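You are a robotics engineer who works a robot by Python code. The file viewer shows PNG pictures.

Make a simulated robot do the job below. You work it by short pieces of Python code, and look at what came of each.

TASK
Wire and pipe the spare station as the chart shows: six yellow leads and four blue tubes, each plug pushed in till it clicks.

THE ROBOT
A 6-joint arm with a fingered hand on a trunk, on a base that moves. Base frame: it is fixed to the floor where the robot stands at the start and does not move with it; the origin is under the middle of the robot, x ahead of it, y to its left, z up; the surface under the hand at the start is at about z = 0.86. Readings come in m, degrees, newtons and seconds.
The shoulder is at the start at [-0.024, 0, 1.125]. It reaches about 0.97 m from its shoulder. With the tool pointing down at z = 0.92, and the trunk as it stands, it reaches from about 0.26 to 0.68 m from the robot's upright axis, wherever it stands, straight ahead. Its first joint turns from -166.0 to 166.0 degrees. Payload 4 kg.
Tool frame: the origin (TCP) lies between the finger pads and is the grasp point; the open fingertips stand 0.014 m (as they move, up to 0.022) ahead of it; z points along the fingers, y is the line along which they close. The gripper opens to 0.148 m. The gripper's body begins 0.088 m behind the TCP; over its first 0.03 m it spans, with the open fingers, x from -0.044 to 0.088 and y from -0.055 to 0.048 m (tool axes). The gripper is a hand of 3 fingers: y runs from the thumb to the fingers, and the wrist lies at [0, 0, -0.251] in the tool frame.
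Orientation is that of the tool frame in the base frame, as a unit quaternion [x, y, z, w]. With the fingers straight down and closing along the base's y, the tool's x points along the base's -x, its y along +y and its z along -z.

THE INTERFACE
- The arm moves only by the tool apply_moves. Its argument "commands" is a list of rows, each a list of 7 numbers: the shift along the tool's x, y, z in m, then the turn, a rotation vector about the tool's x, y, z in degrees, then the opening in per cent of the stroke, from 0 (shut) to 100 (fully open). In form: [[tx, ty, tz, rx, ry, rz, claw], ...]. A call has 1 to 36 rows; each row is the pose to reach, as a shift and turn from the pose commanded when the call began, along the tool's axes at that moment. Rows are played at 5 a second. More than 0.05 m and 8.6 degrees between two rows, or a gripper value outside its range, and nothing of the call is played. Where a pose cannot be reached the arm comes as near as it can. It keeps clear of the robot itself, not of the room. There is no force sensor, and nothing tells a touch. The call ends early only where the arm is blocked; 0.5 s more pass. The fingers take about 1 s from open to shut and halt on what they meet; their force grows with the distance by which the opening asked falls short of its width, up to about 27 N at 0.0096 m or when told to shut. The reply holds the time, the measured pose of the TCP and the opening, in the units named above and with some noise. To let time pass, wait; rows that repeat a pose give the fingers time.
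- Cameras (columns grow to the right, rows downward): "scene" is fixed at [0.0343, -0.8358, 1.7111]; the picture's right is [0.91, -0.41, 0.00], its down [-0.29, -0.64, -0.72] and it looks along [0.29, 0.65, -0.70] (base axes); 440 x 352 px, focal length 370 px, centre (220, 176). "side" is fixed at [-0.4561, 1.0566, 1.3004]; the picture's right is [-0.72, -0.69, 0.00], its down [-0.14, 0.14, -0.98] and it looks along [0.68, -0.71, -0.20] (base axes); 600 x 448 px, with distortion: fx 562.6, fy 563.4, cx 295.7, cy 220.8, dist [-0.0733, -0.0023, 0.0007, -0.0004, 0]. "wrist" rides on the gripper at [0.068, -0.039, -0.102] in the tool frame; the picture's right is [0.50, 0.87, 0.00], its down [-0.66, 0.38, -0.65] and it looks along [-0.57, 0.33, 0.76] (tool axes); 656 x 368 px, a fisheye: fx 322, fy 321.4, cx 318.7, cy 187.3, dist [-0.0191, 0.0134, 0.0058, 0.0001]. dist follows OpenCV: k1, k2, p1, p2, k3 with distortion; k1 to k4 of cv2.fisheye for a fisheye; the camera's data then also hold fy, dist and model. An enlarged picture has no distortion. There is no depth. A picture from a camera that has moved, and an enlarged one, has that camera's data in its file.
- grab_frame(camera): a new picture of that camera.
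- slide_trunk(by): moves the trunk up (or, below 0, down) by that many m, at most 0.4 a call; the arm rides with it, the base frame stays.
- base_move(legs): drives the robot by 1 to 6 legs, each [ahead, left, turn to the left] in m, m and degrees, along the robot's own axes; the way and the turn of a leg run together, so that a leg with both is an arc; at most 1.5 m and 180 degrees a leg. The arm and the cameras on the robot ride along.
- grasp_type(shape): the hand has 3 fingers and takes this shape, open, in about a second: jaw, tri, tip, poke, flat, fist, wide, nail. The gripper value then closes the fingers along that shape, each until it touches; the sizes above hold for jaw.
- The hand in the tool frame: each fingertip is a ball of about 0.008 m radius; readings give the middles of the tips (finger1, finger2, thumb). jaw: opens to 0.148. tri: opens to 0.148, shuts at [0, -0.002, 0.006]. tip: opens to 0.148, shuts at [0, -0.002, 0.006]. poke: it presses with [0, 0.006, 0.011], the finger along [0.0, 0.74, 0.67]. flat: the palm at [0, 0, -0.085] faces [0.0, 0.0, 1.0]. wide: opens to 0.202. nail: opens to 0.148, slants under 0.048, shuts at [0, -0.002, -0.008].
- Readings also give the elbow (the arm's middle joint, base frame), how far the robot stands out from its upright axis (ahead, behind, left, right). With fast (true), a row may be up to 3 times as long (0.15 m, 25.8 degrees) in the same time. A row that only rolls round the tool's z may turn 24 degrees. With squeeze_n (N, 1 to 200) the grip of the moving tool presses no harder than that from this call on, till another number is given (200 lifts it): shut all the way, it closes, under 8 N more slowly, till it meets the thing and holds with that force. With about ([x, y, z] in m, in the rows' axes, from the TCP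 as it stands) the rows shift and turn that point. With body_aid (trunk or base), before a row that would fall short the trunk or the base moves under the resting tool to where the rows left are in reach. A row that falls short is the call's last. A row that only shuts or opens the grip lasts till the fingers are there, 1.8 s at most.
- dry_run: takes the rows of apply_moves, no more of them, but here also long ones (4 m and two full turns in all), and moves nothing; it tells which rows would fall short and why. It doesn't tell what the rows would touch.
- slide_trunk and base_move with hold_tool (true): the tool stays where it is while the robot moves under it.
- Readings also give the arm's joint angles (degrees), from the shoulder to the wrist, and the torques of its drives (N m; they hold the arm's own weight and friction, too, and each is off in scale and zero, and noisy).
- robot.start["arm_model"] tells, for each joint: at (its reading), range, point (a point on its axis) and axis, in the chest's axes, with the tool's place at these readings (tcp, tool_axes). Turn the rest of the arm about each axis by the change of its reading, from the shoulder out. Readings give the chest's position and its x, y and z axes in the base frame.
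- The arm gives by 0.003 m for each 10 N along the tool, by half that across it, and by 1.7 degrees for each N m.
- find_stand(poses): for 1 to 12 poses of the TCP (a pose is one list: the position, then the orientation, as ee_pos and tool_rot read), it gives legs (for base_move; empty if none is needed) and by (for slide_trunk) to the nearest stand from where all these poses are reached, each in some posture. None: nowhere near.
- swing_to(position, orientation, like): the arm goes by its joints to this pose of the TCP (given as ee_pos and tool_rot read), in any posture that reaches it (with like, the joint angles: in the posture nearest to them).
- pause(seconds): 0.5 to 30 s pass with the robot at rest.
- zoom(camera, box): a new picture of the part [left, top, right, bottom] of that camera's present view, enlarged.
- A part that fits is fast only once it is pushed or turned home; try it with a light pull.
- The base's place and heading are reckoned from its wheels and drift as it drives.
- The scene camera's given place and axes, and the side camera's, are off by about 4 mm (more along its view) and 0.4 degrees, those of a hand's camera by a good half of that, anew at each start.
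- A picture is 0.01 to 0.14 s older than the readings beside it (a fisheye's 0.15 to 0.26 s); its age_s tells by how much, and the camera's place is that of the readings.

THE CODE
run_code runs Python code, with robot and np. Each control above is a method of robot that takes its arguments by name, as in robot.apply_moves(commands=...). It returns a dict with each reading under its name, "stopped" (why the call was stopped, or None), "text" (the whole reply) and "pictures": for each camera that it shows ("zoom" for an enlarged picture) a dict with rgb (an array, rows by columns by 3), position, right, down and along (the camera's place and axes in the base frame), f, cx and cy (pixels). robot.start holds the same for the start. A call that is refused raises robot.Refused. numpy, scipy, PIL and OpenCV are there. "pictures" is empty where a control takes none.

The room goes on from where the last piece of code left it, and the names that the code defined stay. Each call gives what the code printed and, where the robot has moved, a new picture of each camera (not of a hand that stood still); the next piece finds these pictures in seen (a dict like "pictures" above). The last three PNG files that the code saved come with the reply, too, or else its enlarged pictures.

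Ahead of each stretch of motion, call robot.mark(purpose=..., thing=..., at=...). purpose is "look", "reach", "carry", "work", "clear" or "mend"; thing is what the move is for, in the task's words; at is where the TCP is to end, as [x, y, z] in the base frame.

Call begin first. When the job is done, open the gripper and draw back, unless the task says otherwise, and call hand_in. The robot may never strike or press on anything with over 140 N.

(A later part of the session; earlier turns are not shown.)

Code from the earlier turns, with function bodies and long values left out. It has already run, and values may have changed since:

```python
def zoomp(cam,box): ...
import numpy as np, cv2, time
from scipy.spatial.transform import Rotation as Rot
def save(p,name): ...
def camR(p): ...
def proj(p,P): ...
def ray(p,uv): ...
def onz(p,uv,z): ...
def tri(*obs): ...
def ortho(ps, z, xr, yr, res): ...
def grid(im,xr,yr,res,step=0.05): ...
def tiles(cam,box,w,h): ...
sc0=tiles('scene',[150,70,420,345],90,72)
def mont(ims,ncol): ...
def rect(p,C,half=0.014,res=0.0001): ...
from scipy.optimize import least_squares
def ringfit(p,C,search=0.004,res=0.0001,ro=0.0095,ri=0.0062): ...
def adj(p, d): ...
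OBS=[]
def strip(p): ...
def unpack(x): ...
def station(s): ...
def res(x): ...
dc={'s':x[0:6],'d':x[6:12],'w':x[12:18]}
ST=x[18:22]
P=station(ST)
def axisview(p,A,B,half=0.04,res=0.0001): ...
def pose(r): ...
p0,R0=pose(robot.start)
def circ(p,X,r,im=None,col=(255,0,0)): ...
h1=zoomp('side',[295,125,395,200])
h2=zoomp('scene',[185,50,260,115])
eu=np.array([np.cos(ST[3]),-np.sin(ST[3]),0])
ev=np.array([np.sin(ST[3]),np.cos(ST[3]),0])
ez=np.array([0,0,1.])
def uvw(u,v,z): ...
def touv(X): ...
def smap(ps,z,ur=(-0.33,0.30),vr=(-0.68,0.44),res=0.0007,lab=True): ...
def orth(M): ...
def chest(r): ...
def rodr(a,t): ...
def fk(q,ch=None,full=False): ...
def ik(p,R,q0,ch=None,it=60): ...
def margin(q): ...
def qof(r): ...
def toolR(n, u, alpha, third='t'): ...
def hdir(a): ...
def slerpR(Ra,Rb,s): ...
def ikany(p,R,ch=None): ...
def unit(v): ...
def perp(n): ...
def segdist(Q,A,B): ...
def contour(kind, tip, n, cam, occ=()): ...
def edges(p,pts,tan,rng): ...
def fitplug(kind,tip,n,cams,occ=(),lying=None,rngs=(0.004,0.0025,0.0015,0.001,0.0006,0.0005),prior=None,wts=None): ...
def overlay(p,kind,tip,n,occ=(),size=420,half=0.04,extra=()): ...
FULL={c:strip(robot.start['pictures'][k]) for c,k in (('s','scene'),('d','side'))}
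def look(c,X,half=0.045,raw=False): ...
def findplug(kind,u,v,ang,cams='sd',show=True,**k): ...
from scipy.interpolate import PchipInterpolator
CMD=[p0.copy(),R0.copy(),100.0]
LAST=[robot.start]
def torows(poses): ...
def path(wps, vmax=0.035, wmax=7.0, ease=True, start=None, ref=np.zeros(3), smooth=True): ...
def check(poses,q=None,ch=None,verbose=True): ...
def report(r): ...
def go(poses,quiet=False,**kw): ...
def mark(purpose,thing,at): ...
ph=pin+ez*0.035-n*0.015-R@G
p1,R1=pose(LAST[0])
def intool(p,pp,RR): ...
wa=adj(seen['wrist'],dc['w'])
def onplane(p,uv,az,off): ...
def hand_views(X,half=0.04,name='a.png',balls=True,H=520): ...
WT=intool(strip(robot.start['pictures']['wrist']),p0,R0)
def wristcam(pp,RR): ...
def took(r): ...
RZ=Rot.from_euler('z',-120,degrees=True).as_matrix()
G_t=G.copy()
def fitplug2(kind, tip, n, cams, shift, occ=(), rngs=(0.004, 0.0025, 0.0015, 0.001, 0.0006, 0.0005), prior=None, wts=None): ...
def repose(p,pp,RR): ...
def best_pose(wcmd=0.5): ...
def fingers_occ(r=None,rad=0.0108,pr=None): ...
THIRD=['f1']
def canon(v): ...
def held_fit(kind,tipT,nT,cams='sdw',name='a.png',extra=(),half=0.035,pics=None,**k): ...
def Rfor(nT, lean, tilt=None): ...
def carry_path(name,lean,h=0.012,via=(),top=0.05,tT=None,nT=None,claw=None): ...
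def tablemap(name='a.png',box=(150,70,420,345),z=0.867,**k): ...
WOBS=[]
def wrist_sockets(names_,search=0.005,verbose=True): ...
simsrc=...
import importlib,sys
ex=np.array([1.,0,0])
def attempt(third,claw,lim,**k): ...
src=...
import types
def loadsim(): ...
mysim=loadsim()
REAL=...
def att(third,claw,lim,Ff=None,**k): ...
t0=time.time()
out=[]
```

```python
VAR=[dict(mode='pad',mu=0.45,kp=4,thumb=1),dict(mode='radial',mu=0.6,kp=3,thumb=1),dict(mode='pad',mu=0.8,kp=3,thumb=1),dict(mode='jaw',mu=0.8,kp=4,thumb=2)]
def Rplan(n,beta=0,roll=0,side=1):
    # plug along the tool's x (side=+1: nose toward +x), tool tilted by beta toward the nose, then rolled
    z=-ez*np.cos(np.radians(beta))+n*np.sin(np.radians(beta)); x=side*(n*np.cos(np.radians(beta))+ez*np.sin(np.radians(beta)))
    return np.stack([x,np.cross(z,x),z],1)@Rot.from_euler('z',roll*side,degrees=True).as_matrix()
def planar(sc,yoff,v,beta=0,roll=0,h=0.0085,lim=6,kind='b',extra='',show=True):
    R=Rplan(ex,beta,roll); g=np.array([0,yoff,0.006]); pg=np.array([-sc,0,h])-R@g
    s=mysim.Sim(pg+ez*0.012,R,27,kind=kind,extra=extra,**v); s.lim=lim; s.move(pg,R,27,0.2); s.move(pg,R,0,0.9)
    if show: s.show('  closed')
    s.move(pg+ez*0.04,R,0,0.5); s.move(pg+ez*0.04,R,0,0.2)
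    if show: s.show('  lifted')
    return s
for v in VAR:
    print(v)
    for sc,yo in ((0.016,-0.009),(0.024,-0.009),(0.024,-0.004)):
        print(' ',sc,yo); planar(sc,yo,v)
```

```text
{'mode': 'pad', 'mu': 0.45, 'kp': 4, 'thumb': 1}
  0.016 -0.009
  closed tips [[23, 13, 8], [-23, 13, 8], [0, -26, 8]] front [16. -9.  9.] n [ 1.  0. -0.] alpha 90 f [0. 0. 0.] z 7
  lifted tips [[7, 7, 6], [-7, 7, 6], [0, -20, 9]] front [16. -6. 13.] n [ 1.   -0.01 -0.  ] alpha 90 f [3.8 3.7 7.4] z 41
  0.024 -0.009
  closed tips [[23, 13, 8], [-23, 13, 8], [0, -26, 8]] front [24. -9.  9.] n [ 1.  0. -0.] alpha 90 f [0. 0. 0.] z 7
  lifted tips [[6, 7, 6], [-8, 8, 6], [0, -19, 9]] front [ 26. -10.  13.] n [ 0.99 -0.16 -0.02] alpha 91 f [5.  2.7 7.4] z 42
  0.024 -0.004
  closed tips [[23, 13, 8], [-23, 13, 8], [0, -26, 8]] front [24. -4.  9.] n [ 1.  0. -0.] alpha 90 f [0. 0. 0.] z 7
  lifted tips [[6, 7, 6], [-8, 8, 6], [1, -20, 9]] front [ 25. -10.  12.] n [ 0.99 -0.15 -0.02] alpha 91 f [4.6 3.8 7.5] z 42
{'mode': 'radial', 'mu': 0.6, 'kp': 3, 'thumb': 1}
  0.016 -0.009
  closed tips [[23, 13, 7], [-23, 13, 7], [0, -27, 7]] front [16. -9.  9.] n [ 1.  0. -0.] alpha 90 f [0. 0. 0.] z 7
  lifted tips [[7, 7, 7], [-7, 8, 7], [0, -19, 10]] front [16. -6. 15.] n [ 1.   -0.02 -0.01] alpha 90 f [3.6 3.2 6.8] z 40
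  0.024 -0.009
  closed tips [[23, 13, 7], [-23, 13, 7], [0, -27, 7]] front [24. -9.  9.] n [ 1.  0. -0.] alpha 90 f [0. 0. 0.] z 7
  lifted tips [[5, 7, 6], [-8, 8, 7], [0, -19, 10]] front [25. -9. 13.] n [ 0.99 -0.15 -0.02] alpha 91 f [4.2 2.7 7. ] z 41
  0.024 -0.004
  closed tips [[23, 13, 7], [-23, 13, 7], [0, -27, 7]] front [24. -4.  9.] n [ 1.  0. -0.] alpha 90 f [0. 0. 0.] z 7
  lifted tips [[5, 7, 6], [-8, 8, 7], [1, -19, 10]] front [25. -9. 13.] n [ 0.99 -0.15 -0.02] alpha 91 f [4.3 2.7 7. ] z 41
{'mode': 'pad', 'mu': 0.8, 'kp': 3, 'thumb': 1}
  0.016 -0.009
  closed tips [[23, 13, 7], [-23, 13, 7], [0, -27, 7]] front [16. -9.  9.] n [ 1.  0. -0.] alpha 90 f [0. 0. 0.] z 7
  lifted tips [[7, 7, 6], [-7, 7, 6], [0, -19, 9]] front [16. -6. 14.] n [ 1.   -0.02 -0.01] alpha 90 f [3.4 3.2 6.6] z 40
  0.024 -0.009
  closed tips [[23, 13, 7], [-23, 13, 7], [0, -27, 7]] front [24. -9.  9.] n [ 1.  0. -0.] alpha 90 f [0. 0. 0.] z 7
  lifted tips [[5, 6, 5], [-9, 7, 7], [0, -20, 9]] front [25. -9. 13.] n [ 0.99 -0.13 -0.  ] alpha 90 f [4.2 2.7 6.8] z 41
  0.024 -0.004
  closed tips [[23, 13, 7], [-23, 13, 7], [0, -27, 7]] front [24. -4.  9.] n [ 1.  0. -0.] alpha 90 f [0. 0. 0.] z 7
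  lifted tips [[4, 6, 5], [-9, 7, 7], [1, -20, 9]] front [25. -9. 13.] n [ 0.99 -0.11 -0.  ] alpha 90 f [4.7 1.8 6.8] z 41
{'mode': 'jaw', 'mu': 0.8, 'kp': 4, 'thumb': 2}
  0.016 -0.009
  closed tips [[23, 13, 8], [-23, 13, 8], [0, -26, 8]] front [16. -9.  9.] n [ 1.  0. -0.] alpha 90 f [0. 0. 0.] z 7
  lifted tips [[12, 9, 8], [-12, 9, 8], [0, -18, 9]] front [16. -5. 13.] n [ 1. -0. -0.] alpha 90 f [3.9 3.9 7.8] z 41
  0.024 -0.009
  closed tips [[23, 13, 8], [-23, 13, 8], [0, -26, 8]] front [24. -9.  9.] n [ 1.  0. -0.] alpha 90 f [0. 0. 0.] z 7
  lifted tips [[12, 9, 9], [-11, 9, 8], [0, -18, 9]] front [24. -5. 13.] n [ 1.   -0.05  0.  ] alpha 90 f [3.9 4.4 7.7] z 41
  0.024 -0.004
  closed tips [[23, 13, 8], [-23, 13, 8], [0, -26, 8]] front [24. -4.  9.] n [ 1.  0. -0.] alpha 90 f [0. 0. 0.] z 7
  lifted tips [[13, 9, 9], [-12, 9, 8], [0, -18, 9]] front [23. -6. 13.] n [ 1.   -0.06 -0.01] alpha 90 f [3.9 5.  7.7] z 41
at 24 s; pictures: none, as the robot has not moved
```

```python
def sweep(v,sc,lim,beta=40,kind='b',yo=-0.006):
    wall='<geom type="box" pos="0.25 0 0.004" size="0.05 0.2 0.004" contype="4" conaffinity="3" friction="0.5"/>'
    s=planar(sc,yo,v,h=0.0108,lim=lim,kind=kind,extra=wall,show=False); s.show('  lifted')
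    T,o,n=s.state(); nose=0.013 if kind=='b' else 0.010
    if o[2]>0.03: return
    tipT=o+n*nose; g=np.array([0,o[1],o[2]-0.001]); L=np.linalg.norm(tipT-g)
    corner=np.array([0.2-0.003,0,0.004])
    def pose_(i,b): 
        R=Rplan(ex,-b); return corner+L*np.array([-np.cos(np.radians(i)),0,np.sin(np.radians(i))])-R@g,R
    p,R=pose_(beta,beta); s.move(p+[-0.01,0,0.02],R,0,0.8); s.move(p+[-0.003,0,0],R,0,0.3); s.move(p,R,0,0.1)
    for k in np.linspace(0,1,8)[1:]:
        p,R=pose_(beta+(92-beta)*k,beta*(1-k)); s.move(p,R,0,0.2)
    s.show('  swung ')
    s.move(p+[0,0,0.04],R,0,0.4); s.lim=20; s.move(p+[0,0,0.04],R,0,0.6); s.show('  firm  ')
for v in VAR:
    print(v)
    for sc,lim in ((0.020,3),(0.024,6)):
        print(' ',sc,lim); sweep(v,sc,lim)
```

```text
{'mode': 'pad', 'mu': 0.45, 'kp': 4, 'thumb': 1}
  0.02 3
  lifted tips [[8, 7, 3], [-11, 9, 5], [1, -20, 7]] front [23. -9.  9.] n [ 0.99 -0.15 -0.01] alpha 90 f [1.6 2.1 3.1] z 48
  swung  tips [[7, 4, 6], [-7, 4, 6], [0, -8, 6]] front [-12.  -1.  40.] n [ 0.98 -0.21 -0.03] alpha 92 f [0. 0. 0.] z 7
  firm   tips [[7, 4, 6], [-7, 4, 6], [0, -8, 6]] front [-14.  -1.  80.] n [ 0.98 -0.21 -0.  ] alpha 90 f [0. 0. 0.] z 7
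  0.024 6
  lifted tips [[6, 6, 2], [-8, 8, 4], [0, -20, 6]] front [ 25. -10.   9.] n [ 0.99 -0.16 -0.  ] alpha 90 f [4.  1.9 5.8] z 48
  swung  tips [[7, 4, 6], [-7, 4, 6], [0, -8, 6]] front [-11.   9.  43.] n [ 0.98 -0.19 -0.03] alpha 92 f [0. 0. 0.] z 7
  firm   tips [[7, 4, 6], [-7, 4, 6], [0, -8, 6]] front [-13.   9.  82.] n [ 0.98 -0.19 -0.  ] alpha 90 f [0. 0. 0.] z 7
{'mode': 'radial', 'mu': 0.6, 'kp': 3, 'thumb': 1}
  0.02 3
  lifted tips [[8, 7, 4], [-11, 9, 5], [2, -20, 7]] front [22. -9.  9.] n [ 0.99 -0.12 -0.02] alpha 91 f [1.6 2.1 3. ] z 48
  swung  tips [[7, 4, 6], [-7, 4, 6], [0, -8, 6]] front [-12.   1.  40.] n [ 0.98 -0.19 -0.03] alpha 92 f [0. 0. 0.] z 7
  firm   tips [[7, 4, 6], [-7, 4, 6], [0, -8, 6]] front [-14.   1.  80.] n [ 0.98 -0.19 -0.  ] alpha 90 f [0. 0. 0.] z 7
  0.024 6
  lifted tips [[5, 7, 3], [-9, 7, 5], [0, -21, 7]] front [ 25. -10.   9.] n [ 0.99 -0.13 -0.01] alpha 90 f [4.1 1.9 6. ] z 47
  swung  tips [[7, 4, 6], [-7, 4, 6], [0, -8, 6]] front [-13.   3.  43.] n [ 0.99 -0.17 -0.03] alpha 92 f [0. 0. 0.] z 7
  firm   tips [[7, 4, 6], [-7, 4, 6], [0, -8, 6]] front [-15.   3.  83.] n [ 0.99 -0.17 -0.  ] alpha 90 f [0. 0. 0.] z 7
{'mode': 'pad', 'mu': 0.8, 'kp': 3, 'thumb': 1}
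  0.02 3
  lifted tips [[8, 7, 4], [-11, 9, 5], [1, -20, 7]] front [22. -9.  9.] n [ 0.99 -0.13 -0.  ] alpha 90 f [1.7 2.3 3.1] z 48
  swung  tips [[7, 4, 6], [-7, 4, 6], [0, -8, 6]] front [-15. -21.  40.] n [ 1.   -0.05 -0.03] alpha 92 f [0. 0. 0.] z 7
  firm   tips [[7, 4, 6], [-7, 4, 6], [0, -8, 6]] front [-17. -22.  79.] n [ 1.   -0.05  0.  ] alpha 90 f [0. 0. 0.] z 7
  0.024 6
  lifted tips [[6, 6, 2], [-8, 7, 4], [1, -21, 6]] front [ 26. -10.   8.] n [ 0.99 -0.12 -0.02] alpha 91 f [3.3 2.5 5.8] z 48
  swung  tips [[7, 4, 6], [-7, 4, 6], [0, -8, 6]] front [-15. -11.  42.] n [ 1.   -0.09 -0.03] alpha 92 f [0. 0. 0.] z 7
  firm   tips [[7, 4, 6], [-7, 4, 6], [0, -8, 6]] front [-17.  -6.  82.] n [ 1.   -0.09 -0.  ] alpha 90 f [0. 0. 0.] z 7
{'mode': 'jaw', 'mu': 0.8, 'kp': 4, 'thumb': 2}
  0.02 3
  lifted tips [[15, 9, 7], [-14, 9, 6], [-1, -19, 6]] front [20. -6.  9.] n [ 1.   -0.05 -0.  ] alpha 90 f [1.4 1.8 3.1] z 47
  swung  tips [[7, 4, 6], [-7, 4, 6], [0, -8, 6]] front [-10. -22.  38.] n [ 0.96  0.28 -0.03] alpha 92 f [0. 0. 0.] z 7
  firm   tips [[7, 4, 6], [-7, 4, 6], [0, -8, 6]] front [-12. -22.  78.] n [ 0.96  0.28 -0.  ] alpha 90 f [0. 0. 0.] z 7
  0.024 6
  lifted tips [[16, 10, 7], [-14, 9, 6], [0, -18, 6]] front [24. -5. 10.] n [ 1.   -0.02 -0.  ] alpha 90 f [2.9 2.7 5.6] z 47
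  swung  tips [[7, 4, 6], [-7, 4, 6], [0, -8, 6]] front [ -8. -13.  42.] n [ 0.83  0.56 -0.02] alpha 91 f [0. 0. 0.] z 7
  firm   tips [[7, 4, 6], [-7, 4, 6], [0, -8, 6]] front [-11. -13.  82.] n [ 0.83  0.56 -0.  ] alpha 90 f [0. 0. 0.] z 7
at 24 s; pictures: none, as the robot has not moved
```

```python
def camray(p,uv): return camR(p).T@ray(p,uv)[1]
BO=[]; VIEWS={}
VIEWS[0]=(p0+np.array([0.0009,0.0002,0]),R0,0)
for c,p,nm,uv,s in OBS: BO.append((c,0 if c=='w' else None,nm,camray(p,uv),s))
VIEWS[1]=(np.array([0.38,0.1008,0.9163])*0.5+0.5*(ph+np.array([0.0009,0.0002,0])),slerpR(R1,toolR(hdir(-93.4),ez,35),0.5),0)
for nm,off in (('X8',(0.5,-2.9,0)),('X6',(0.1,-2.9,0))):
    C=P[nm]+np.array(off)/1000; BO.append(('w',1,nm,unit(camR(wa).T@(C-wa['position'])),0.0002))
def addW():
    while WOBS:
        o=WOBS.pop(); VIEWS[o['view']]=(o['pose'][0],o['pose'][1],o['base']); BO.append(('w',o['view'],o['name'],unit([(o['uv'][0]-o['cx'])/o['f'],(o['uv'][1]-o['cy'])/o['f'],1]),0.00012))
addW()
def bundle(verbose=True):
    global dc,ST,P,eu,ev
    vs=sorted(VIEWS); WTR=camR(WT); FR={c:camR(FULL[c]) for c in 'sd'}
    def res(x):
        d={'s':x[0:6],'d':x[6:12],'w':x[12:18]}; Pn=station(x[18:22]); dv=dict(zip(vs,x[22:].reshape(-1,6))); cams={}
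        for c in 'sd': cams[c,None]=(FULL[c]['position']+FR[c]@d[c][:3],FR[c]@Rot.from_rotvec(d[c][3:]).as_matrix())
        wp_=WT['position']+WTR@d['w'][:3]; wR=WTR@Rot.from_rotvec(d['w'][3:]).as_matrix()
        for v in vs:
            pp,RR,b=VIEWS[v]; RR=Rot.from_rotvec(dv[v][3:]).as_matrix()@RR; cams['w',v]=(pp+dv[v][:3]+RR@wp_,RR@wR)
        r=[]
        for c,v,nm,rc,s in BO:
            o,Rc=cams[c,v]; X=Rc.T@(Pn[nm]-o); r.append((X-rc*(X@rc))/s)
        for c,k in (('s',1),('d',1),('w',0.55)):
            r+=[d[c][:3]/(np.array([0.003,0.003,0.006])*k),d[c][3:]/(np.radians(0.3)*k)]
        for v in vs: r+=[dv[v][:3]/0.0006,dv[v][3:]/np.radians(0.13)]
        return np.concatenate(r)
    o=least_squares(res,np.r_[dc['s'],dc['d'],dc['w'],ST,np.zeros(6*len(vs))],x_scale=1e-3,loss='soft_l1',f_scale=2,max_nfev=20); x=o.x
    old=P['V3'].copy(); dc={'s':x[0:6],'d':x[6:12],'w':x[12:18]}; ST=x[18:22]; P=station(ST)
    eu=np.array([np.cos(ST[3]),-np.sin(ST[3]),0]); ev=np.array([np.sin(ST[3]),np.cos(ST[3]),0])
    if verbose:
        print('rms',np.sqrt(np.mean(o.fun**2)).round(2),'ST',ST.round(4),np.degrees(ST[3]).round(2),'V3 moved',((P['V3']-old)*1000).round(1))
        for c in dc: print(c,(dc[c][:3]*1000).round(1),np.degrees(dc[c][3:]).round(2))
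        for v,e in zip(vs,x[22:].reshape(-1,6)): print('view',v,(e[:3]*1000).round(1),np.degrees(e[3:]).round(2))
bundle()
ZT=P['X5'][2]-0.0395; ZA=ZT+0.0075; print(ZT)
B1L=findplug('b',-0.182,0.31,94,'sd'); save(mont(B1L[2],2),'a.png')
```

```text
rms 0.33 ST [0.5971 0.1168 0.902  0.162 ] 9.28 V3 moved [ 2.1 -2.2  2.9]
s [ 5.1  1.6 -4.7] [ 0.29  0.16 -0.15]
d [-0.5 -2.6  0.7] [-0.    0.12 -0.02]
w [-0.9  2.3 -3.4] [0.04 0.02 0.21]
view 0 [ 0.3 -0.3 -0.5] [0.02 0.05 0.01]
view 1 [ 0.1 -0.1  0.1] [ 0.05 -0.02 -0.02]
view 10 [-0.6  0.5  0.3] [ 0.02  0.01 -0.07]
0.8625211868985515
tip uv [-0.1843  0.3125  0.87  ] ang 95.2 [(161, 163, 0.02), (146, 169, 0.19)]
at 24 s; pictures: a.png
```

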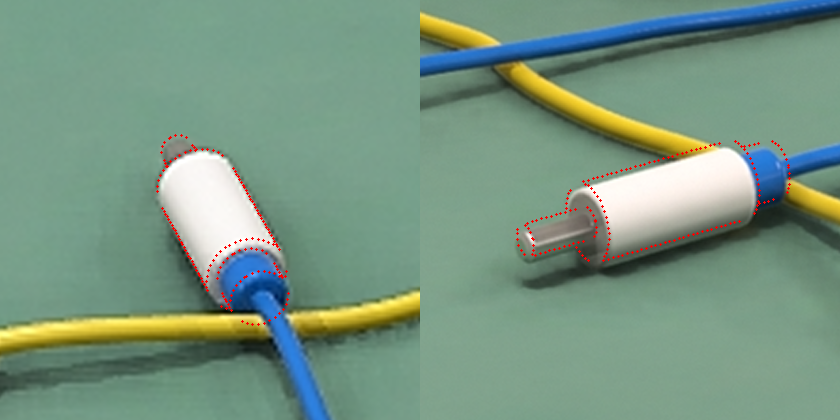

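```python
def jpath(pts,Rf,qf,claw,ref=np.zeros(3),s0=0.0,s1=1.0,vmax=0.04,wmax=7.5,start=None,q=None,claw_at=(0.0,0.3),ch=None):
    # curve of the tool point ref through pts; the orientation follows a joint-space blend between s0 and s1 of the way
    st=tuple(start or CMD); q=qof(LAST[0]) if q is None else q; ch=ch or chest(LAST[0])
    qa,_=ik(st[0],st[1],q,ch); Pn=np.array([st[0]+st[1]@ref]+list(pts)); L=np.r_[0,np.cumsum(np.linalg.norm(np.diff(Pn,axis=0),axis=1)**0.8)]; L/=L[-1]
    fp=PchipInterpolator(L,Pn); ss=np.linspace(0,1,300); Q=[]
    if isinstance(s0,int): s0=L[s0]
    if isinstance(s1,int): s1=L[s1]
    for s in ss:
        k=np.clip((s-s0)/(s1-s0),0,1); k=0.5*k+0.5*k*k*(3-2*k); R=fk(qa+(qf-qa)*k,ch)[1]
        if k>=1: R=Rf
        if k<=0: R=st[1]
        Q.append((fp(s)-R@ref,R,np.abs(qf-qa).max()*k))
    c=np.r_[0,np.cumsum([max(np.linalg.norm(b[0]-a[0])/vmax,np.degrees(Rot.from_matrix(b[1]@a[1].T).magnitude())/wmax,abs(b[2]-a[2])/14,1e-9) for a,b in zip(Q[:-1],Q[1:])])]
    n=int(np.ceil(c[-1]+1.4)); w=np.ones(n); w[0]=0.5; w[-1]=0.3; w[-2]=min(w[-2],0.75); out=[]
    for i,cc in enumerate(np.cumsum(w)/w.sum()*c[-1]):
        x=np.interp(cc,c,np.arange(300)); j=min(int(x),298); f=x-j
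        out.append((Q[j][0]*(1-f)+Q[j+1][0]*f,slerpR(Q[j][1],Q[j+1][1],f),claw if x/299>=claw_at[0] else st[2]))
    return out
def bestq(p,R,ch=None,q=None,flip=False):
    q=qof(LAST[0]) if q is None else q; ch=ch or chest(LAST[0]); c=[x for x in ikany(p,R,ch) if margin(x)>4 and (flip or x[4]>0)]
    return min(c,key=lambda x:np.abs(x-q).max()) if c else None
def run(ps,purpose,thing,at=None,**kw):
    ok,qs,st=check(ps); txt=robot.dry_run(commands=torows(ps[:36]))['text'].split('\n')[0]
    if not ok or 'every row' not in txt: print('NOT RUN',txt); return None
    mark(purpose,thing,ps[-1][0] if at is None else at); return go(ps,**kw)
THIRD[0]='t'; G=G_t.copy()
B2L=findplug('b',-0.087,0.365,90,'sd'); t,n=B2L[:2]; AL=35
R=toolR(n,ez,AL,'t'); pin=t-n*(0.013+0.027); pin[2]=0.8695
hov=pin+ez*0.028-n*0.008; qf=bestq(hov-R@G,R); print(qf)
cur=CMD[0]+CMD[1]@G
ps=jpath([cur+ez*0.05-eu*0.03+ev*0.03,uvw(-0.09,0.2,1.0),hov+ez*0.04-n*0.01,hov],R,qf,20,ref=G,s0=0.05,s1=3)
r=run(ps,'reach','blue tube plug',pin-R@G)
```

```text
tip uv [-0.092   0.3663  0.87  ] ang 93.7 [(55, 163, 0.16), (113, 171, 0.09)]
[-23.13686324  54.20345932  74.38587879  77.94873863  44.76611696
  57.95001728]
rows 32 margin 27 maxstep 12 err 0.0000 q end [-23.  54.  74.  78.  45.  58.] min|q6| 17
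NOT RUN would fall short: row 27, 28, 29, 30, 31, 32 (row 27: joint 4 at its end (1 is at the shoulder); short by 0.004 m and 85.0 degrees; another posture of the arm reaches the last pose; with body_aid the robot looks for a place from which the rows are in reach)
at 24 s; pictures: scene, wrist, side, 181_zoom.png, 182_zoom.png
```

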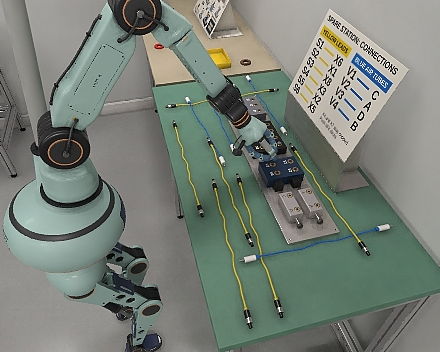

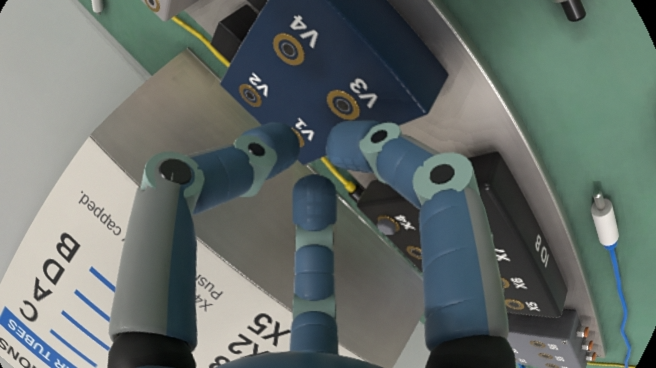

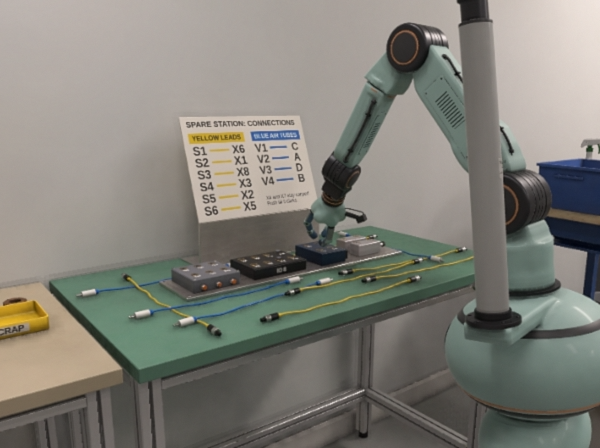

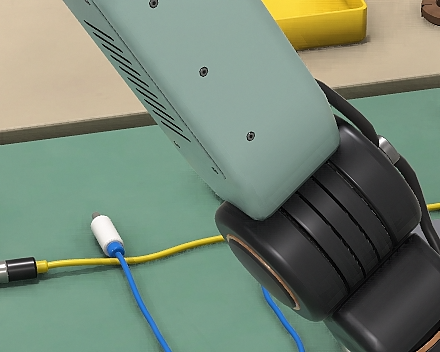

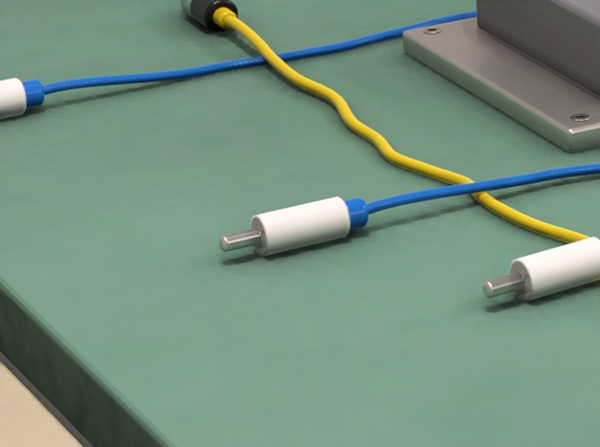

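```python
def torows(poses):
    out=[]; prev=np.zeros(3)
    for p,R,c in poses:
        rv=np.degrees(Rot.from_matrix(CMD[1].T@R).as_rotvec()); a=np.linalg.norm(rv)
        if a>1e-6:
            alt=rv/a*(a-360)
            if np.linalg.norm(alt-prev)<np.linalg.norm(rv-prev): rv=alt
        prev=rv; out.append(list(map(float,np.r_[CMD[1].T@(p-CMD[0]),rv,c])))
    return out
def oldtile(tl,X):
    c=[adj(p,dc['s']) for p in tl]; return min(c,key=lambda p:np.abs((proj(p,X)-[220,176])/[220,176]).max())
def findplug(kind,u,v,ang,cams='sd',old=None,zfree=True,**k):
    n=hdir(ang); tip=uvw(u,v,ZA); ps=[oldtile(old,tip-n*0.025) if (c=='s' and old) else look(c,tip-n*0.025) for c in cams]
    pr=lambda t2,n2: np.array([((t2-n2*0.03)[2]-ZA)/0.0008,n2[2]/0.02])
    t,n,q=fitplug(kind,tip,n,ps,prior=pr,**k); print('tip uv',touv(t).round(4),'ang',round(np.degrees(np.arctan2(n@ev,n@eu)),1),'pitch',np.degrees(np.arcsin(n[2])).round(1),q)
    return t,n,[overlay(p,kind,t,n) for p in ps]
B2L=findplug('b',-0.087,0.365,90,'sd',old=sc0); t,n=B2L[:2]; n=unit(n*[1,1,0]); save(mont(B2L[2],2),'a.png')
R=toolR(n,ez,AL,'t'); pin=t-n*(0.013+0.027); pin[2]=0.8695
hov=pin+ez*0.028-n*0.008; qf=bestq(hov-R@G,R); print(qf)
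ps=jpath([cur+ez*0.05-eu*0.03+ev*0.03,uvw(-0.09,0.2,1.0),hov+ez*0.04-n*0.01,hov],R,qf,20,ref=G,s0=0.05,s1=3)
rw=np.array(torows(ps)); print(np.linalg.norm(np.diff(rw[:,3:6],axis=0),axis=1).round(1),np.linalg.norm(rw[:,3:6],axis=1).round(0))
r=run(ps,'reach','blue tube plug',pin-R@G)
```

```text
tip uv [-0.0872  0.37    0.8686] ang 90.6 pitch -0.1 [(159, 161, 0.01), (169, 171, 0.09)]
[-23.82227655  53.5186084   76.02277565  81.20363146  41.94858021
  57.07257415]
[5.7 7.4 7.4 7.4 7.4 7.4 7.4 7.4 7.4 7.4 7.4 7.4 7.4 7.4 7.4 7.5 7.5 7.5
 7.6 7.6 7.7 7.8 7.9 8.1 8.2 8.5 8.7 9.1 9.4 0.1 0. ] [  0.   6.  13.  20.  28.  35.  43.  50.  57.  65.  72.  79.  87.  94.
 101. 109. 116. 123. 130. 137. 144. 151. 158. 165. 172. 179. 185. 192.
 198. 204. 205. 205.]
rows 32 margin 27 maxstep 13 err 0.0000 q end [-24.  54.  76.  81.  42.  57.] min|q6| 17
t 30.6 stop None uvz [-0.0854  0.3214  0.9064] err(world mm) [ 0.9 -2.5 -1.5] rot [0.09 0.08 0.31] gap 0.0289
  tips [[17.8, 10.6, 6.2], [-19.1, 10.4, 5.8], [-0.2, -22.2, 5.3]] q [-23.5, 53.8, 0.0, 75.8, 81.0, 42.4, 56.9] tq [-1.41, -24.84, 0.05, -5.91, 0.58, 0.45, 0.06]
at 31 s; pictures: scene, wrist, side, a.png
```

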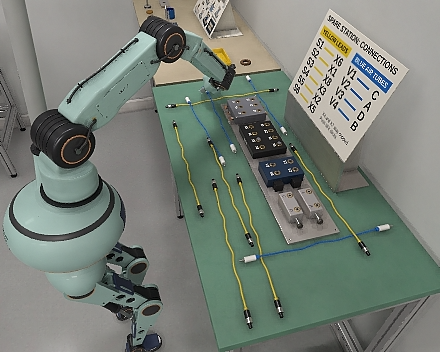

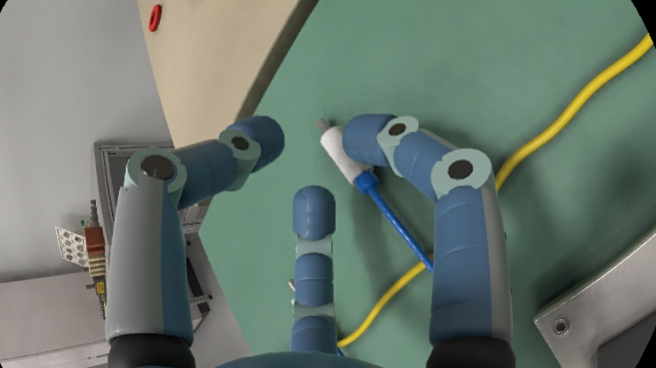

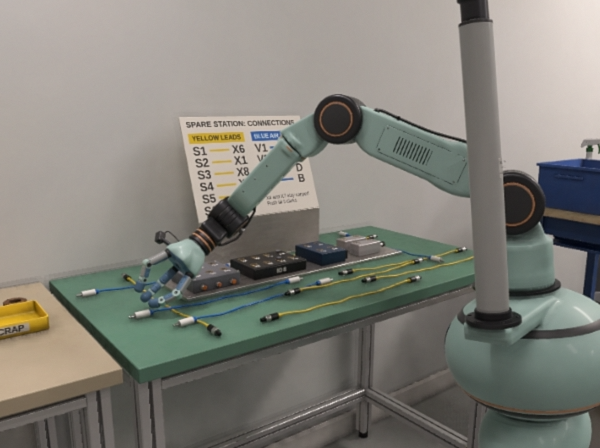

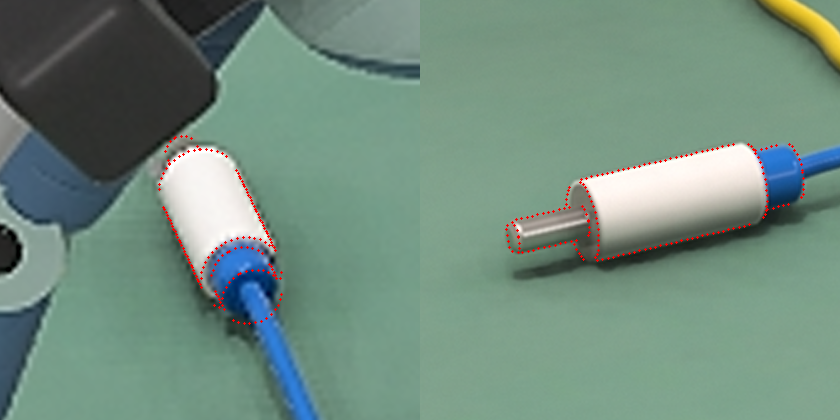

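```python
ZA=P['X5'][2]-0.0334; ZT=ZA-0.0075
def relplug(kind,t,n,name='a.png',cams='w',zs=0.0012):
    # the lying plug as the hand camera sees it, in the frame of the commanded pose
    pp,RR=CMD[0],best_pose()[1]; occ=fingers_occ(pr=(pp,RR)); p=repose(look('w',t-n*0.025,0.036),pp,RR)
    z0=(t-n*0.03)[2]; pr=lambda t2,n2: np.array([((t2-n2*0.03)[2]-z0)/zs*0.3,(n2[2]-n[2])/0.02])
    t2,n2,sh,q=fitplug2(kind,t,n,[p],[0],occ=occ,prior=pr)
    print('hand camera: shift uvz',((touv(t2-n2*0.04)-touv(t-n*0.04))*1000).round(1),'ang',np.degrees(np.arctan2(n2@ev,n2@eu)).round(1),q)
    if name: save(mont([overlay(p,kind,t,n,occ),overlay(p,kind,t2,n2,occ)],2),name)
    return t2,n2
t2,n2=relplug('b',t,n)
print(robot.grab_frame(camera='wrist')['pictures']['wrist']['position']-wristcam(CMD[0],CMD[1])['position'])
```

```text
hand camera: shift uvz [-0.3  1.3 -0.4] ang 97.9 [(37, 99, 0.13)]
[ 0.00143878 -0.00130627 -0.00138507]
at 31 s; pictures: a.png
```

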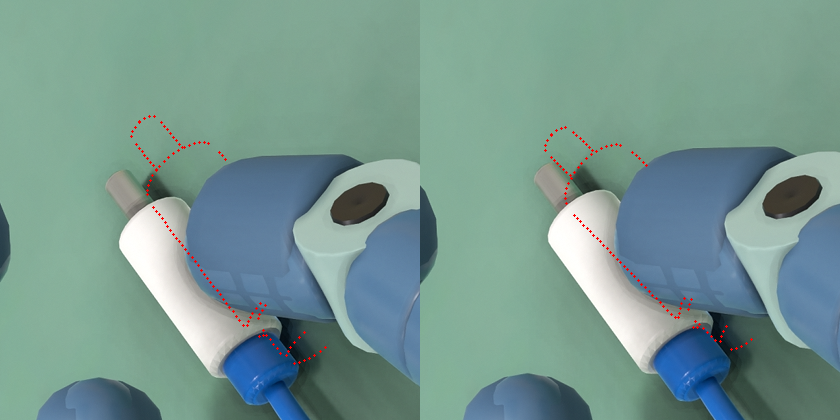

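```python
def wait(s=0.5,quiet=False):
    r=robot.pause(seconds=s); took(r)
    if not quiet: report(r)
    return r
wait(0.5)
t2,n2=relplug('b',t,n)
```

```text
t 31.1 stop None uvz [-0.0854  0.3213  0.9067] err(world mm) [ 0.9 -2.6 -1.2] rot [0.09 0.13 0.21] gap 0.0289
  tips [[17.8, 10.6, 6.2], [-19.1, 10.4, 5.8], [-0.2, -22.2, 5.3]] q [-23.5, 53.7, 0.0, 75.9, 81.1, 42.4, 56.9] tq [-1.54, -24.39, 0.21, -6.25, 0.53, 0.51, 0.09]
hand camera: shift uvz [ 0.6 -2.3 -0. ] ang 82.9 [(26, 109, 0.14)]
at 31 s; pictures: scene, wrist, side, a.png
```

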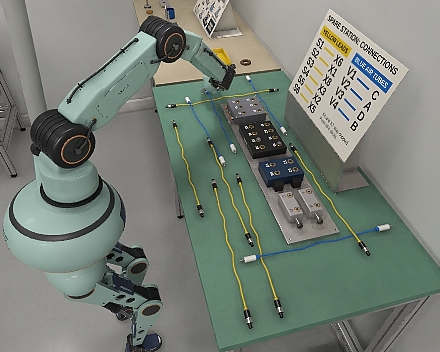

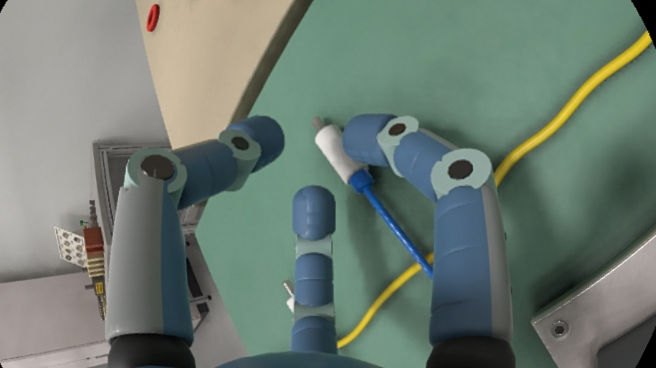

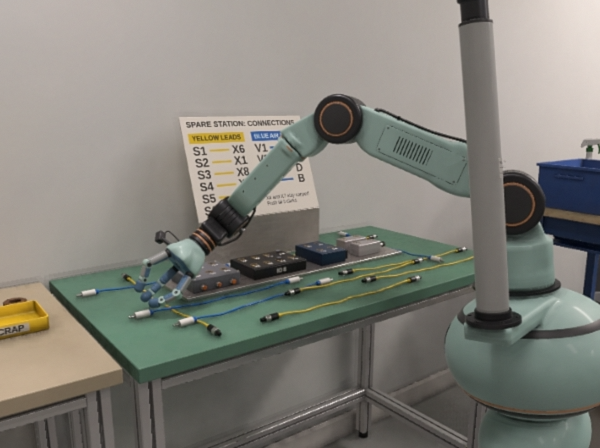

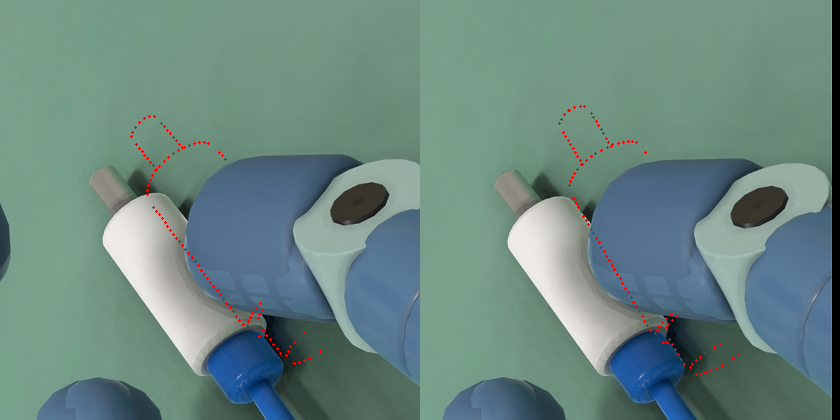

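```python
BO=[b for b in BO if b[1] not in (1,10)]; VIEWS={0:VIEWS[0]}
bundle(); ZA=P['X5'][2]-0.0334; ZT=ZA-0.0075
B2L=findplug('b',-0.087,0.370,90,'sd',old=sc0); t,n=B2L[:2]; n=unit(n*[1,1,0]); print(t)
pw=look('w',t-n*0.025,0.036,raw=True)
ims=[]
for nm,(pp,RR) in {'cmd':(CMD[0],CMD[1]),'read':pose(LAST[0])}.items():
    ims.append(overlay(repose(pw,pp,RR),'b',t,n))
ims.append(overlay(adj(pw,dc['w']),'b',t,n))
save(mont(ims,3),'a.png')
V=hand_views(CMD[0],0.05,name='b.png')
print(fk(qof(LAST[0]),chest(LAST[0]))[0],LAST[0]['ee_pos'],CMD[0],LAST[0]['chest position'],LAST[0]['chest axes'],LAST[0]['robot x, y, heading'])
```

```text
rms 0.25 ST [0.5955 0.119  0.8992 0.1616] 9.26 V3 moved [-1.5  2.1 -2.8]
s [ 3.3  2.5 -2. ] [ 0.28  0.13 -0.15]
d [-0.6 -0.7 -1.3] [-0.05  0.1  -0.06]
w [ 1. -0. -1.] [0.04 0.05 0.14]
view 0 [-0.1  0.1  0. ] [ 0.04  0.05 -0.05]
tip uv [-0.0874  0.37    0.8659] ang 90.9 pitch -0.1 [(159, 161, 0.02), (169, 171, 0.02)]
[0.56880697 0.49823267 0.86590341]
[0.56455073 0.44772746 0.90673037] [0.5646, 0.4477, 0.9067] [0.56372148 0.45032559 0.90786304] [-0.0543, -0.0008, 1.1285] [[0.9912, 0.0, -0.1322], [0.0, 1.0, 0.0], [0.1322, 0.0, 0.9912]] [-0.0011, 0.0024, -0.2]
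at 31 s; pictures: a.png, b.png
```

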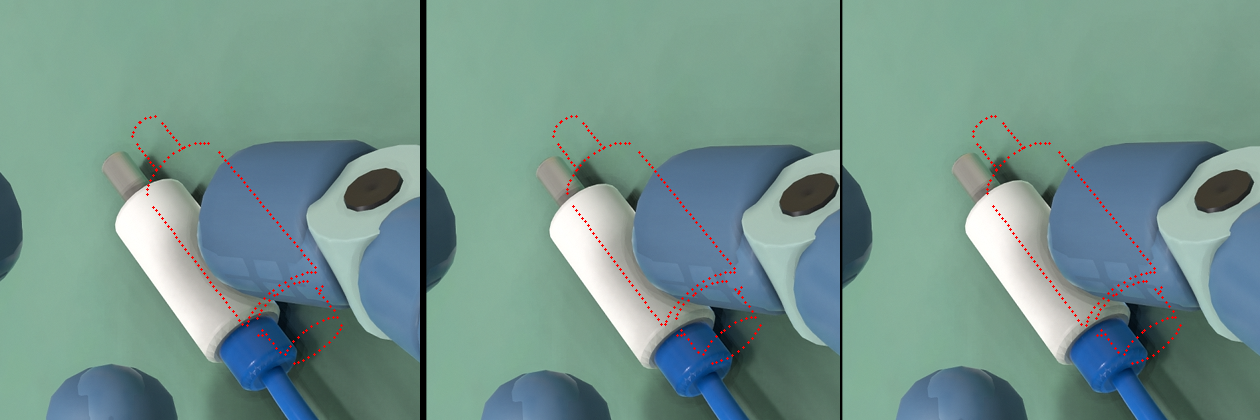

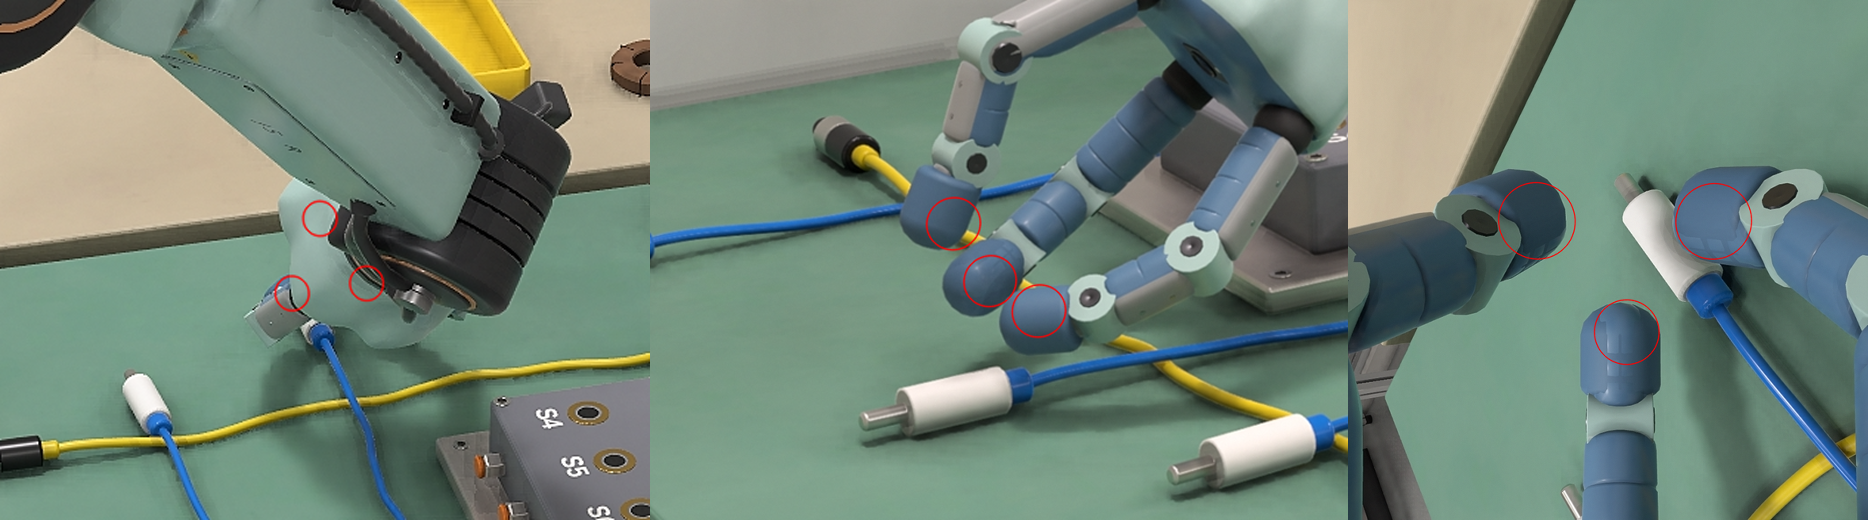

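```python
def blob(p,uv,rad):
    x0,y0=int(uv[0]-rad),int(uv[1]-rad); im=p['rgb'][max(y0,0):y0+2*rad+1,max(x0,0):x0+2*rad+1].astype(np.float32); x0=max(x0,0); y0=max(y0,0)
    k=4; im=cv2.resize(im,None,fx=k,fy=k,interpolation=cv2.INTER_CUBIC); g=im[...,1]; c=np.array([(uv[0]-x0+0.5)*k-0.5,(uv[1]-y0+0.5)*k-0.5])
    yy,xx=np.mgrid[:g.shape[0],:g.shape[1]]; d=np.hypot(xx-c[0],yy-c[1]); lo=np.percentile(g[d<rad*k*0.25],30); hi=np.percentile(g[d<rad*k*0.9],80)
    m=(g<(lo+hi)/2).astype(np.uint8); m=cv2.morphologyEx(m,cv2.MORPH_CLOSE,np.ones((5,5),np.uint8)); nl,lab=cv2.connectedComponents(m); l=np.bincount(lab[(d<rad*k*0.3)&(m>0)]).argmax()
    cs,_=cv2.findContours((lab==l).astype(np.uint8),cv2.RETR_EXTERNAL,cv2.CHAIN_APPROX_NONE); h=cv2.convexHull(max(cs,key=len)); M=cv2.moments(h); cx,cy=M['m10']/M['m00'],M['m01']/M['m00']
    vis=np.clip(im,0,255).astype(np.uint8).copy(); cv2.polylines(vis,[h],True,(255,0,0),1)
    return np.array([(cx+0.5)/k-0.5+x0,(cy+0.5)/k-0.5+y0]),cv2.resize(vis,(120,120))
wnow=robot.grab_frame(camera='wrist')['pictures']['wrist']
dn=look('d',CMD[0]+np.array([0,-0.02,0.02]),0.05,raw=True); save(dn,'b.png')
kd=V['d']['rgb'].shape[0]/520
cand=[('d',0,h1,[(183/1.5,340/1.5),(141/1.5,453/1.5),(601/1.5,328/1.5),(621/1.5,437/1.5)],16),
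('s',0,h2,[((1057-900)/1.9,426/1.9),((1021-900)/1.9,524/1.9),((1469-900)/1.9,329/1.9),((1485-900)/1.9,412/1.9)],13),
('w',0,robot.start['pictures']['wrist'],[(106,163),(521,164)],24),('w',0,robot.start['pictures']['wrist'],[(121.5,95.5),(504.5,94)],13),
('w',2,wnow,[(156,166),(459,169)],22),('w',2,wnow,[(240,143),(397,129)],14),
('d',2,V['d'],[((1005-650)*kd,57*kd),((976-650)*kd,162*kd),((1191-650)*kd,245*kd),((1090-650)*kd,297*kd)],18)]
DISC=[];vis=[]
for c,v,p,pts,rad in cand:
    for uv in pts:
        u,im=blob(p,uv,rad); vis.append(im); DISC.append((c,v,camray(p,u)))
save(mont(vis,10),'a.png')
```

```text
at 31 s; pictures: b.png, a.png
```

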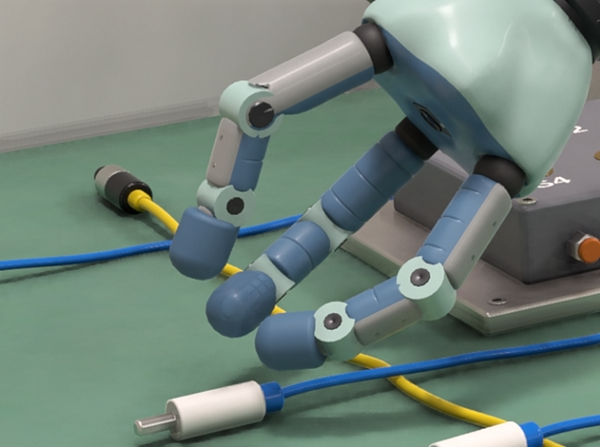

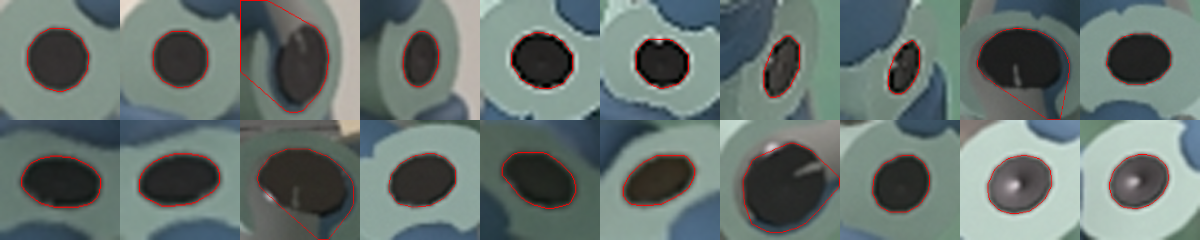

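```python
VIEWS={0:(p0,R0,0),2:(*pose(LAST[0]),0)}
def campose(c,v,d=None):
    d=d or dc
    if c in 'sd': q=adj(FULL[c],d[c])
    else: q=adj(wristcam(*VIEWS[v][:2]),d['w'])
    return q['position'],camR(q)
FG0={0:{'P':(0.0635,-0.0485),'D':(0.0745,-0.020)},2:{'P':(0.051,-0.044),'D':(0.036,-0.016)}}
def discpt(f,side,rho,z,w):
    a=np.radians((30,150,-90)[f]); e=np.array([np.cos(a),np.sin(a),0]); return e*rho+np.cross([0,0,1],e)*side*w+[0,0,z]
DO=[]
for i,(c,v,rc) in enumerate(DISC):
    if i in (2,8,12,16): continue
    o,Rc=campose(c,v); pp,RR=VIEWS[v][:2]; best=[]
    for f in range(3):
        for j in 'PD':
            a=np.radians((30,150,-90)[f]); side=np.sign((RR.T@(o-pp)-discpt(f,0,*FG0[v][j],0))@np.array([-np.sin(a),np.cos(a),0]))
            X=Rc.T@(pp+RR@discpt(f,side,*FG0[v][j],0.01)-o); best.append((np.linalg.norm(X-rc*(X@rc)),f,j,side))
    b=min(best); DO.append((c,v,rc)+b[1:]); print(c,v,b[1:],round(b[0]*1000,1))
# plug as a landmark
pa=adj(pw,dc['w']); t0_=onz(pa,np.array(proj(pa,t))+np.array([-22,38])*(2*0.04/(np.linalg.norm(t-pa['position'])/pa['f'])/420),t[2])
tw_,nw_,sh,q=fitplug2('b',t0_,n,[pa],[0],occ=fingers_occ(),prior=lambda a,b:np.array([b[2]/0.01])); print(q,(tw_-t)*1000,nw_,n)
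save(overlay(pa,'b',tw_,nw_),'a.png')
LM={}; LO=[]
for k,sv in (('n',0.005),('r',0.045)):
    LM['B2L'+k]=t-n*sv
    LO.append(('w',2,'B2L'+k,unit(camR(pa).T@(tw_-nw_*sv-pa['position'])),0.0002))
    for c in 'sd':
        o,Rc=campose(c,None); LO.append((c,None,'B2L'+k,unit(Rc.T@(t-n*sv-o)),0.0002))
def bundle(verbose=True):
    global dc,ST,P,eu,ev,DV,FGfit
    vs=sorted(VIEWS); WTR=camR(WT); FR={c:camR(FULL[c]) for c in 'sd'}; ln=list(LM); nv=len(vs)
    fk_=[(v,j,th) for v in FG0 for j in 'PD' for th in (0,1) if not (j=='P' and th)]
    def res(x):
        d={'s':x[0:6],'d':x[6:12],'w':x[12:18]}; Pn=station(x[18:22]); dv=dict(zip(vs,x[22:22+6*nv].reshape(-1,6))); cams={}; tp={}
        y=x[22+6*nv:]; Pn.update(zip(ln,y[:3*len(ln)].reshape(-1,3))); y=y[3*len(ln):]; fg=dict(zip(fk_,y[3:].reshape(-1,2))); w={('P',0):y[0],('D',0):y[1],('D',1):y[2]}
        for c in 'sd': cams[c]=(FULL[c]['position']+FR[c]@d[c][:3],FR[c]@Rot.from_rotvec(d[c][3:]).as_matrix())
        wp_=WT['position']+WTR@d['w'][:3]; wR=WTR@Rot.from_rotvec(d['w'][3:]).as_matrix()
        for v in vs:
            pp,RR,b=VIEWS[v]; RR=Rot.from_rotvec(dv[v][3:]).as_matrix()@RR; tp[v]=(pp+dv[v][:3],RR); cams[v]=(tp[v][0]+RR@wp_,RR@wR)
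        r=[]
        for c,v,nm,rc,s in BO+LO:
            o,Rc=cams[v if c=='w' else c]; X=Rc.T@(Pn[nm]-o); r.append((X-rc*(X@rc))/s)
        for c,v,rc,f,j,side in DO:
            th=int(f==2); o,Rc=cams[v if c=='w' else c]; X=Rc.T@(tp[v][0]+tp[v][1]@discpt(f,side,*fg[v,j,th],w[j,th])-o); r.append((X-rc*(X@rc))/0.00025)
        for v in FG0: r.append((fg[v,'D',0]-fg[v,'D',1])/0.002)
        r.append([(y[0]-0.01)/0.002,(y[1]-0.009)/0.002,(y[2]-y[1])/0.001])
        for c,k in (('s',1),('d',1),('w',0.6)):
            r+=[d[c][:3]/(np.array([0.003,0.003,0.006])*k),d[c][3:]/(np.radians(0.3)*k)]
        for v in vs: r+=[dv[v][:3]/0.0008,dv[v][3:]/np.radians(0.15)]
        return np.concatenate(r)
    x0=np.r_[dc['s'],dc['d'],dc['w'],ST,np.zeros(6*nv),np.array([LM[k] for k in ln]).ravel(),0.01,0.009,0.009,np.array([FG0[v][j] for v,j,th in fk_]).ravel()]
    o=least_squares(res,x0,x_scale=1e-3,loss='soft_l1',f_scale=2,max_nfev=25); x=o.x
    old=P['V3'].copy(); dc={'s':x[0:6],'d':x[6:12],'w':x[12:18]}; ST=x[18:22]; P=station(ST); DV=dict(zip(vs,x[22:22+6*nv].reshape(-1,6)))
    eu=np.array([np.cos(ST[3]),-np.sin(ST[3]),0]); ev=np.array([np.sin(ST[3]),np.cos(ST[3]),0]); y=x[22+6*nv+3*len(ln):]
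    if verbose:
        print('rms',np.sqrt(np.mean(o.fun**2)).round(2),'max',np.abs(o.fun).max().round(1),'ST',ST.round(4),np.degrees(ST[3]).round(2),'V3 moved',((P['V3']-old)*1000).round(1))
        for c in dc: print(c,(dc[c][:3]*1000).round(1),np.degrees(dc[c][3:]).round(2))
        for v,e in DV.items(): print('view',v,(e[:3]*1000).round(1),np.degrees(e[3:]).round(2))
        print('w',(y[:3]*1000).round(1),dict(zip(fk_,(y[3:].reshape(-1,2)*1000).round(1).tolist())))
bundle()
```

```text
d 0 (1, 'P', np.float64(-1.0)) 6.1
d 0 (1, 'D', np.float64(-1.0)) 8.0
d 0 (2, 'D', np.float64(1.0)) 5.4
s 0 (0, 'P', np.float64(-1.0)) 0.7
s 0 (0, 'D', np.float64(-1.0)) 2.4
s 0 (1, 'P', np.float64(1.0)) 4.2
s 0 (1, 'D', np.float64(1.0)) 4.2
w 0 (0, 'P', np.float64(-1.0)) 0.6
w 0 (2, 'D', np.float64(1.0)) 1.1
w 0 (0, 'D', np.float64(-1.0)) 1.4
w 2 (0, 'P', np.float64(-1.0)) 3.2
w 2 (2, 'D', np.float64(1.0)) 3.2
w 2 (0, 'D', np.float64(-1.0)) 1.8
d 2 (2, 'D', np.float64(-1.0)) 5.5
d 2 (1, 'P', np.float64(1.0)) 6.8
d 2 (1, 'D', np.float64(1.0)) 10.0
[(136, 147, 0.06)] [-8.8883021   2.3090443  -1.37637392] [ 1.46128057e-01  9.89265487e-01 -6.22397245e-04] [ 0.14555451  0.98935023 -0.        ]
rms 0.32 max 2.4 ST [0.5912 0.1183 0.9003 0.1609] 9.22 V3 moved [-4.2 -0.7  1. ]
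s [ 0.8  4.  -4. ] [ 0.3   0.09 -0.18]
d [ 2.2 -1.7 -2.9] [-0.07  0.12 -0.1 ]
w [ 1.9 -1.6 -3.8] [0.08 0.07 0.13]
view 0 [-0.2  0.2  0.1] [ 0.06  0.03 -0.03]
view 2 [ 0.4  0.1 -0.1] [ 0.03 -0.03 -0.02]
w [9.5 8.8 8.4] {(0, 'P', 0): [66.2, -47.2], (0, 'D', 0): [77.7, -15.2], (0, 'D', 1): [78.9, -15.3], (2, 'P', 0): [51.0, -40.1], (2, 'D', 0): [38.5, -8.4], (2, 'D', 1): [33.7, -13.1]}
at 31 s; pictures: a.png
```

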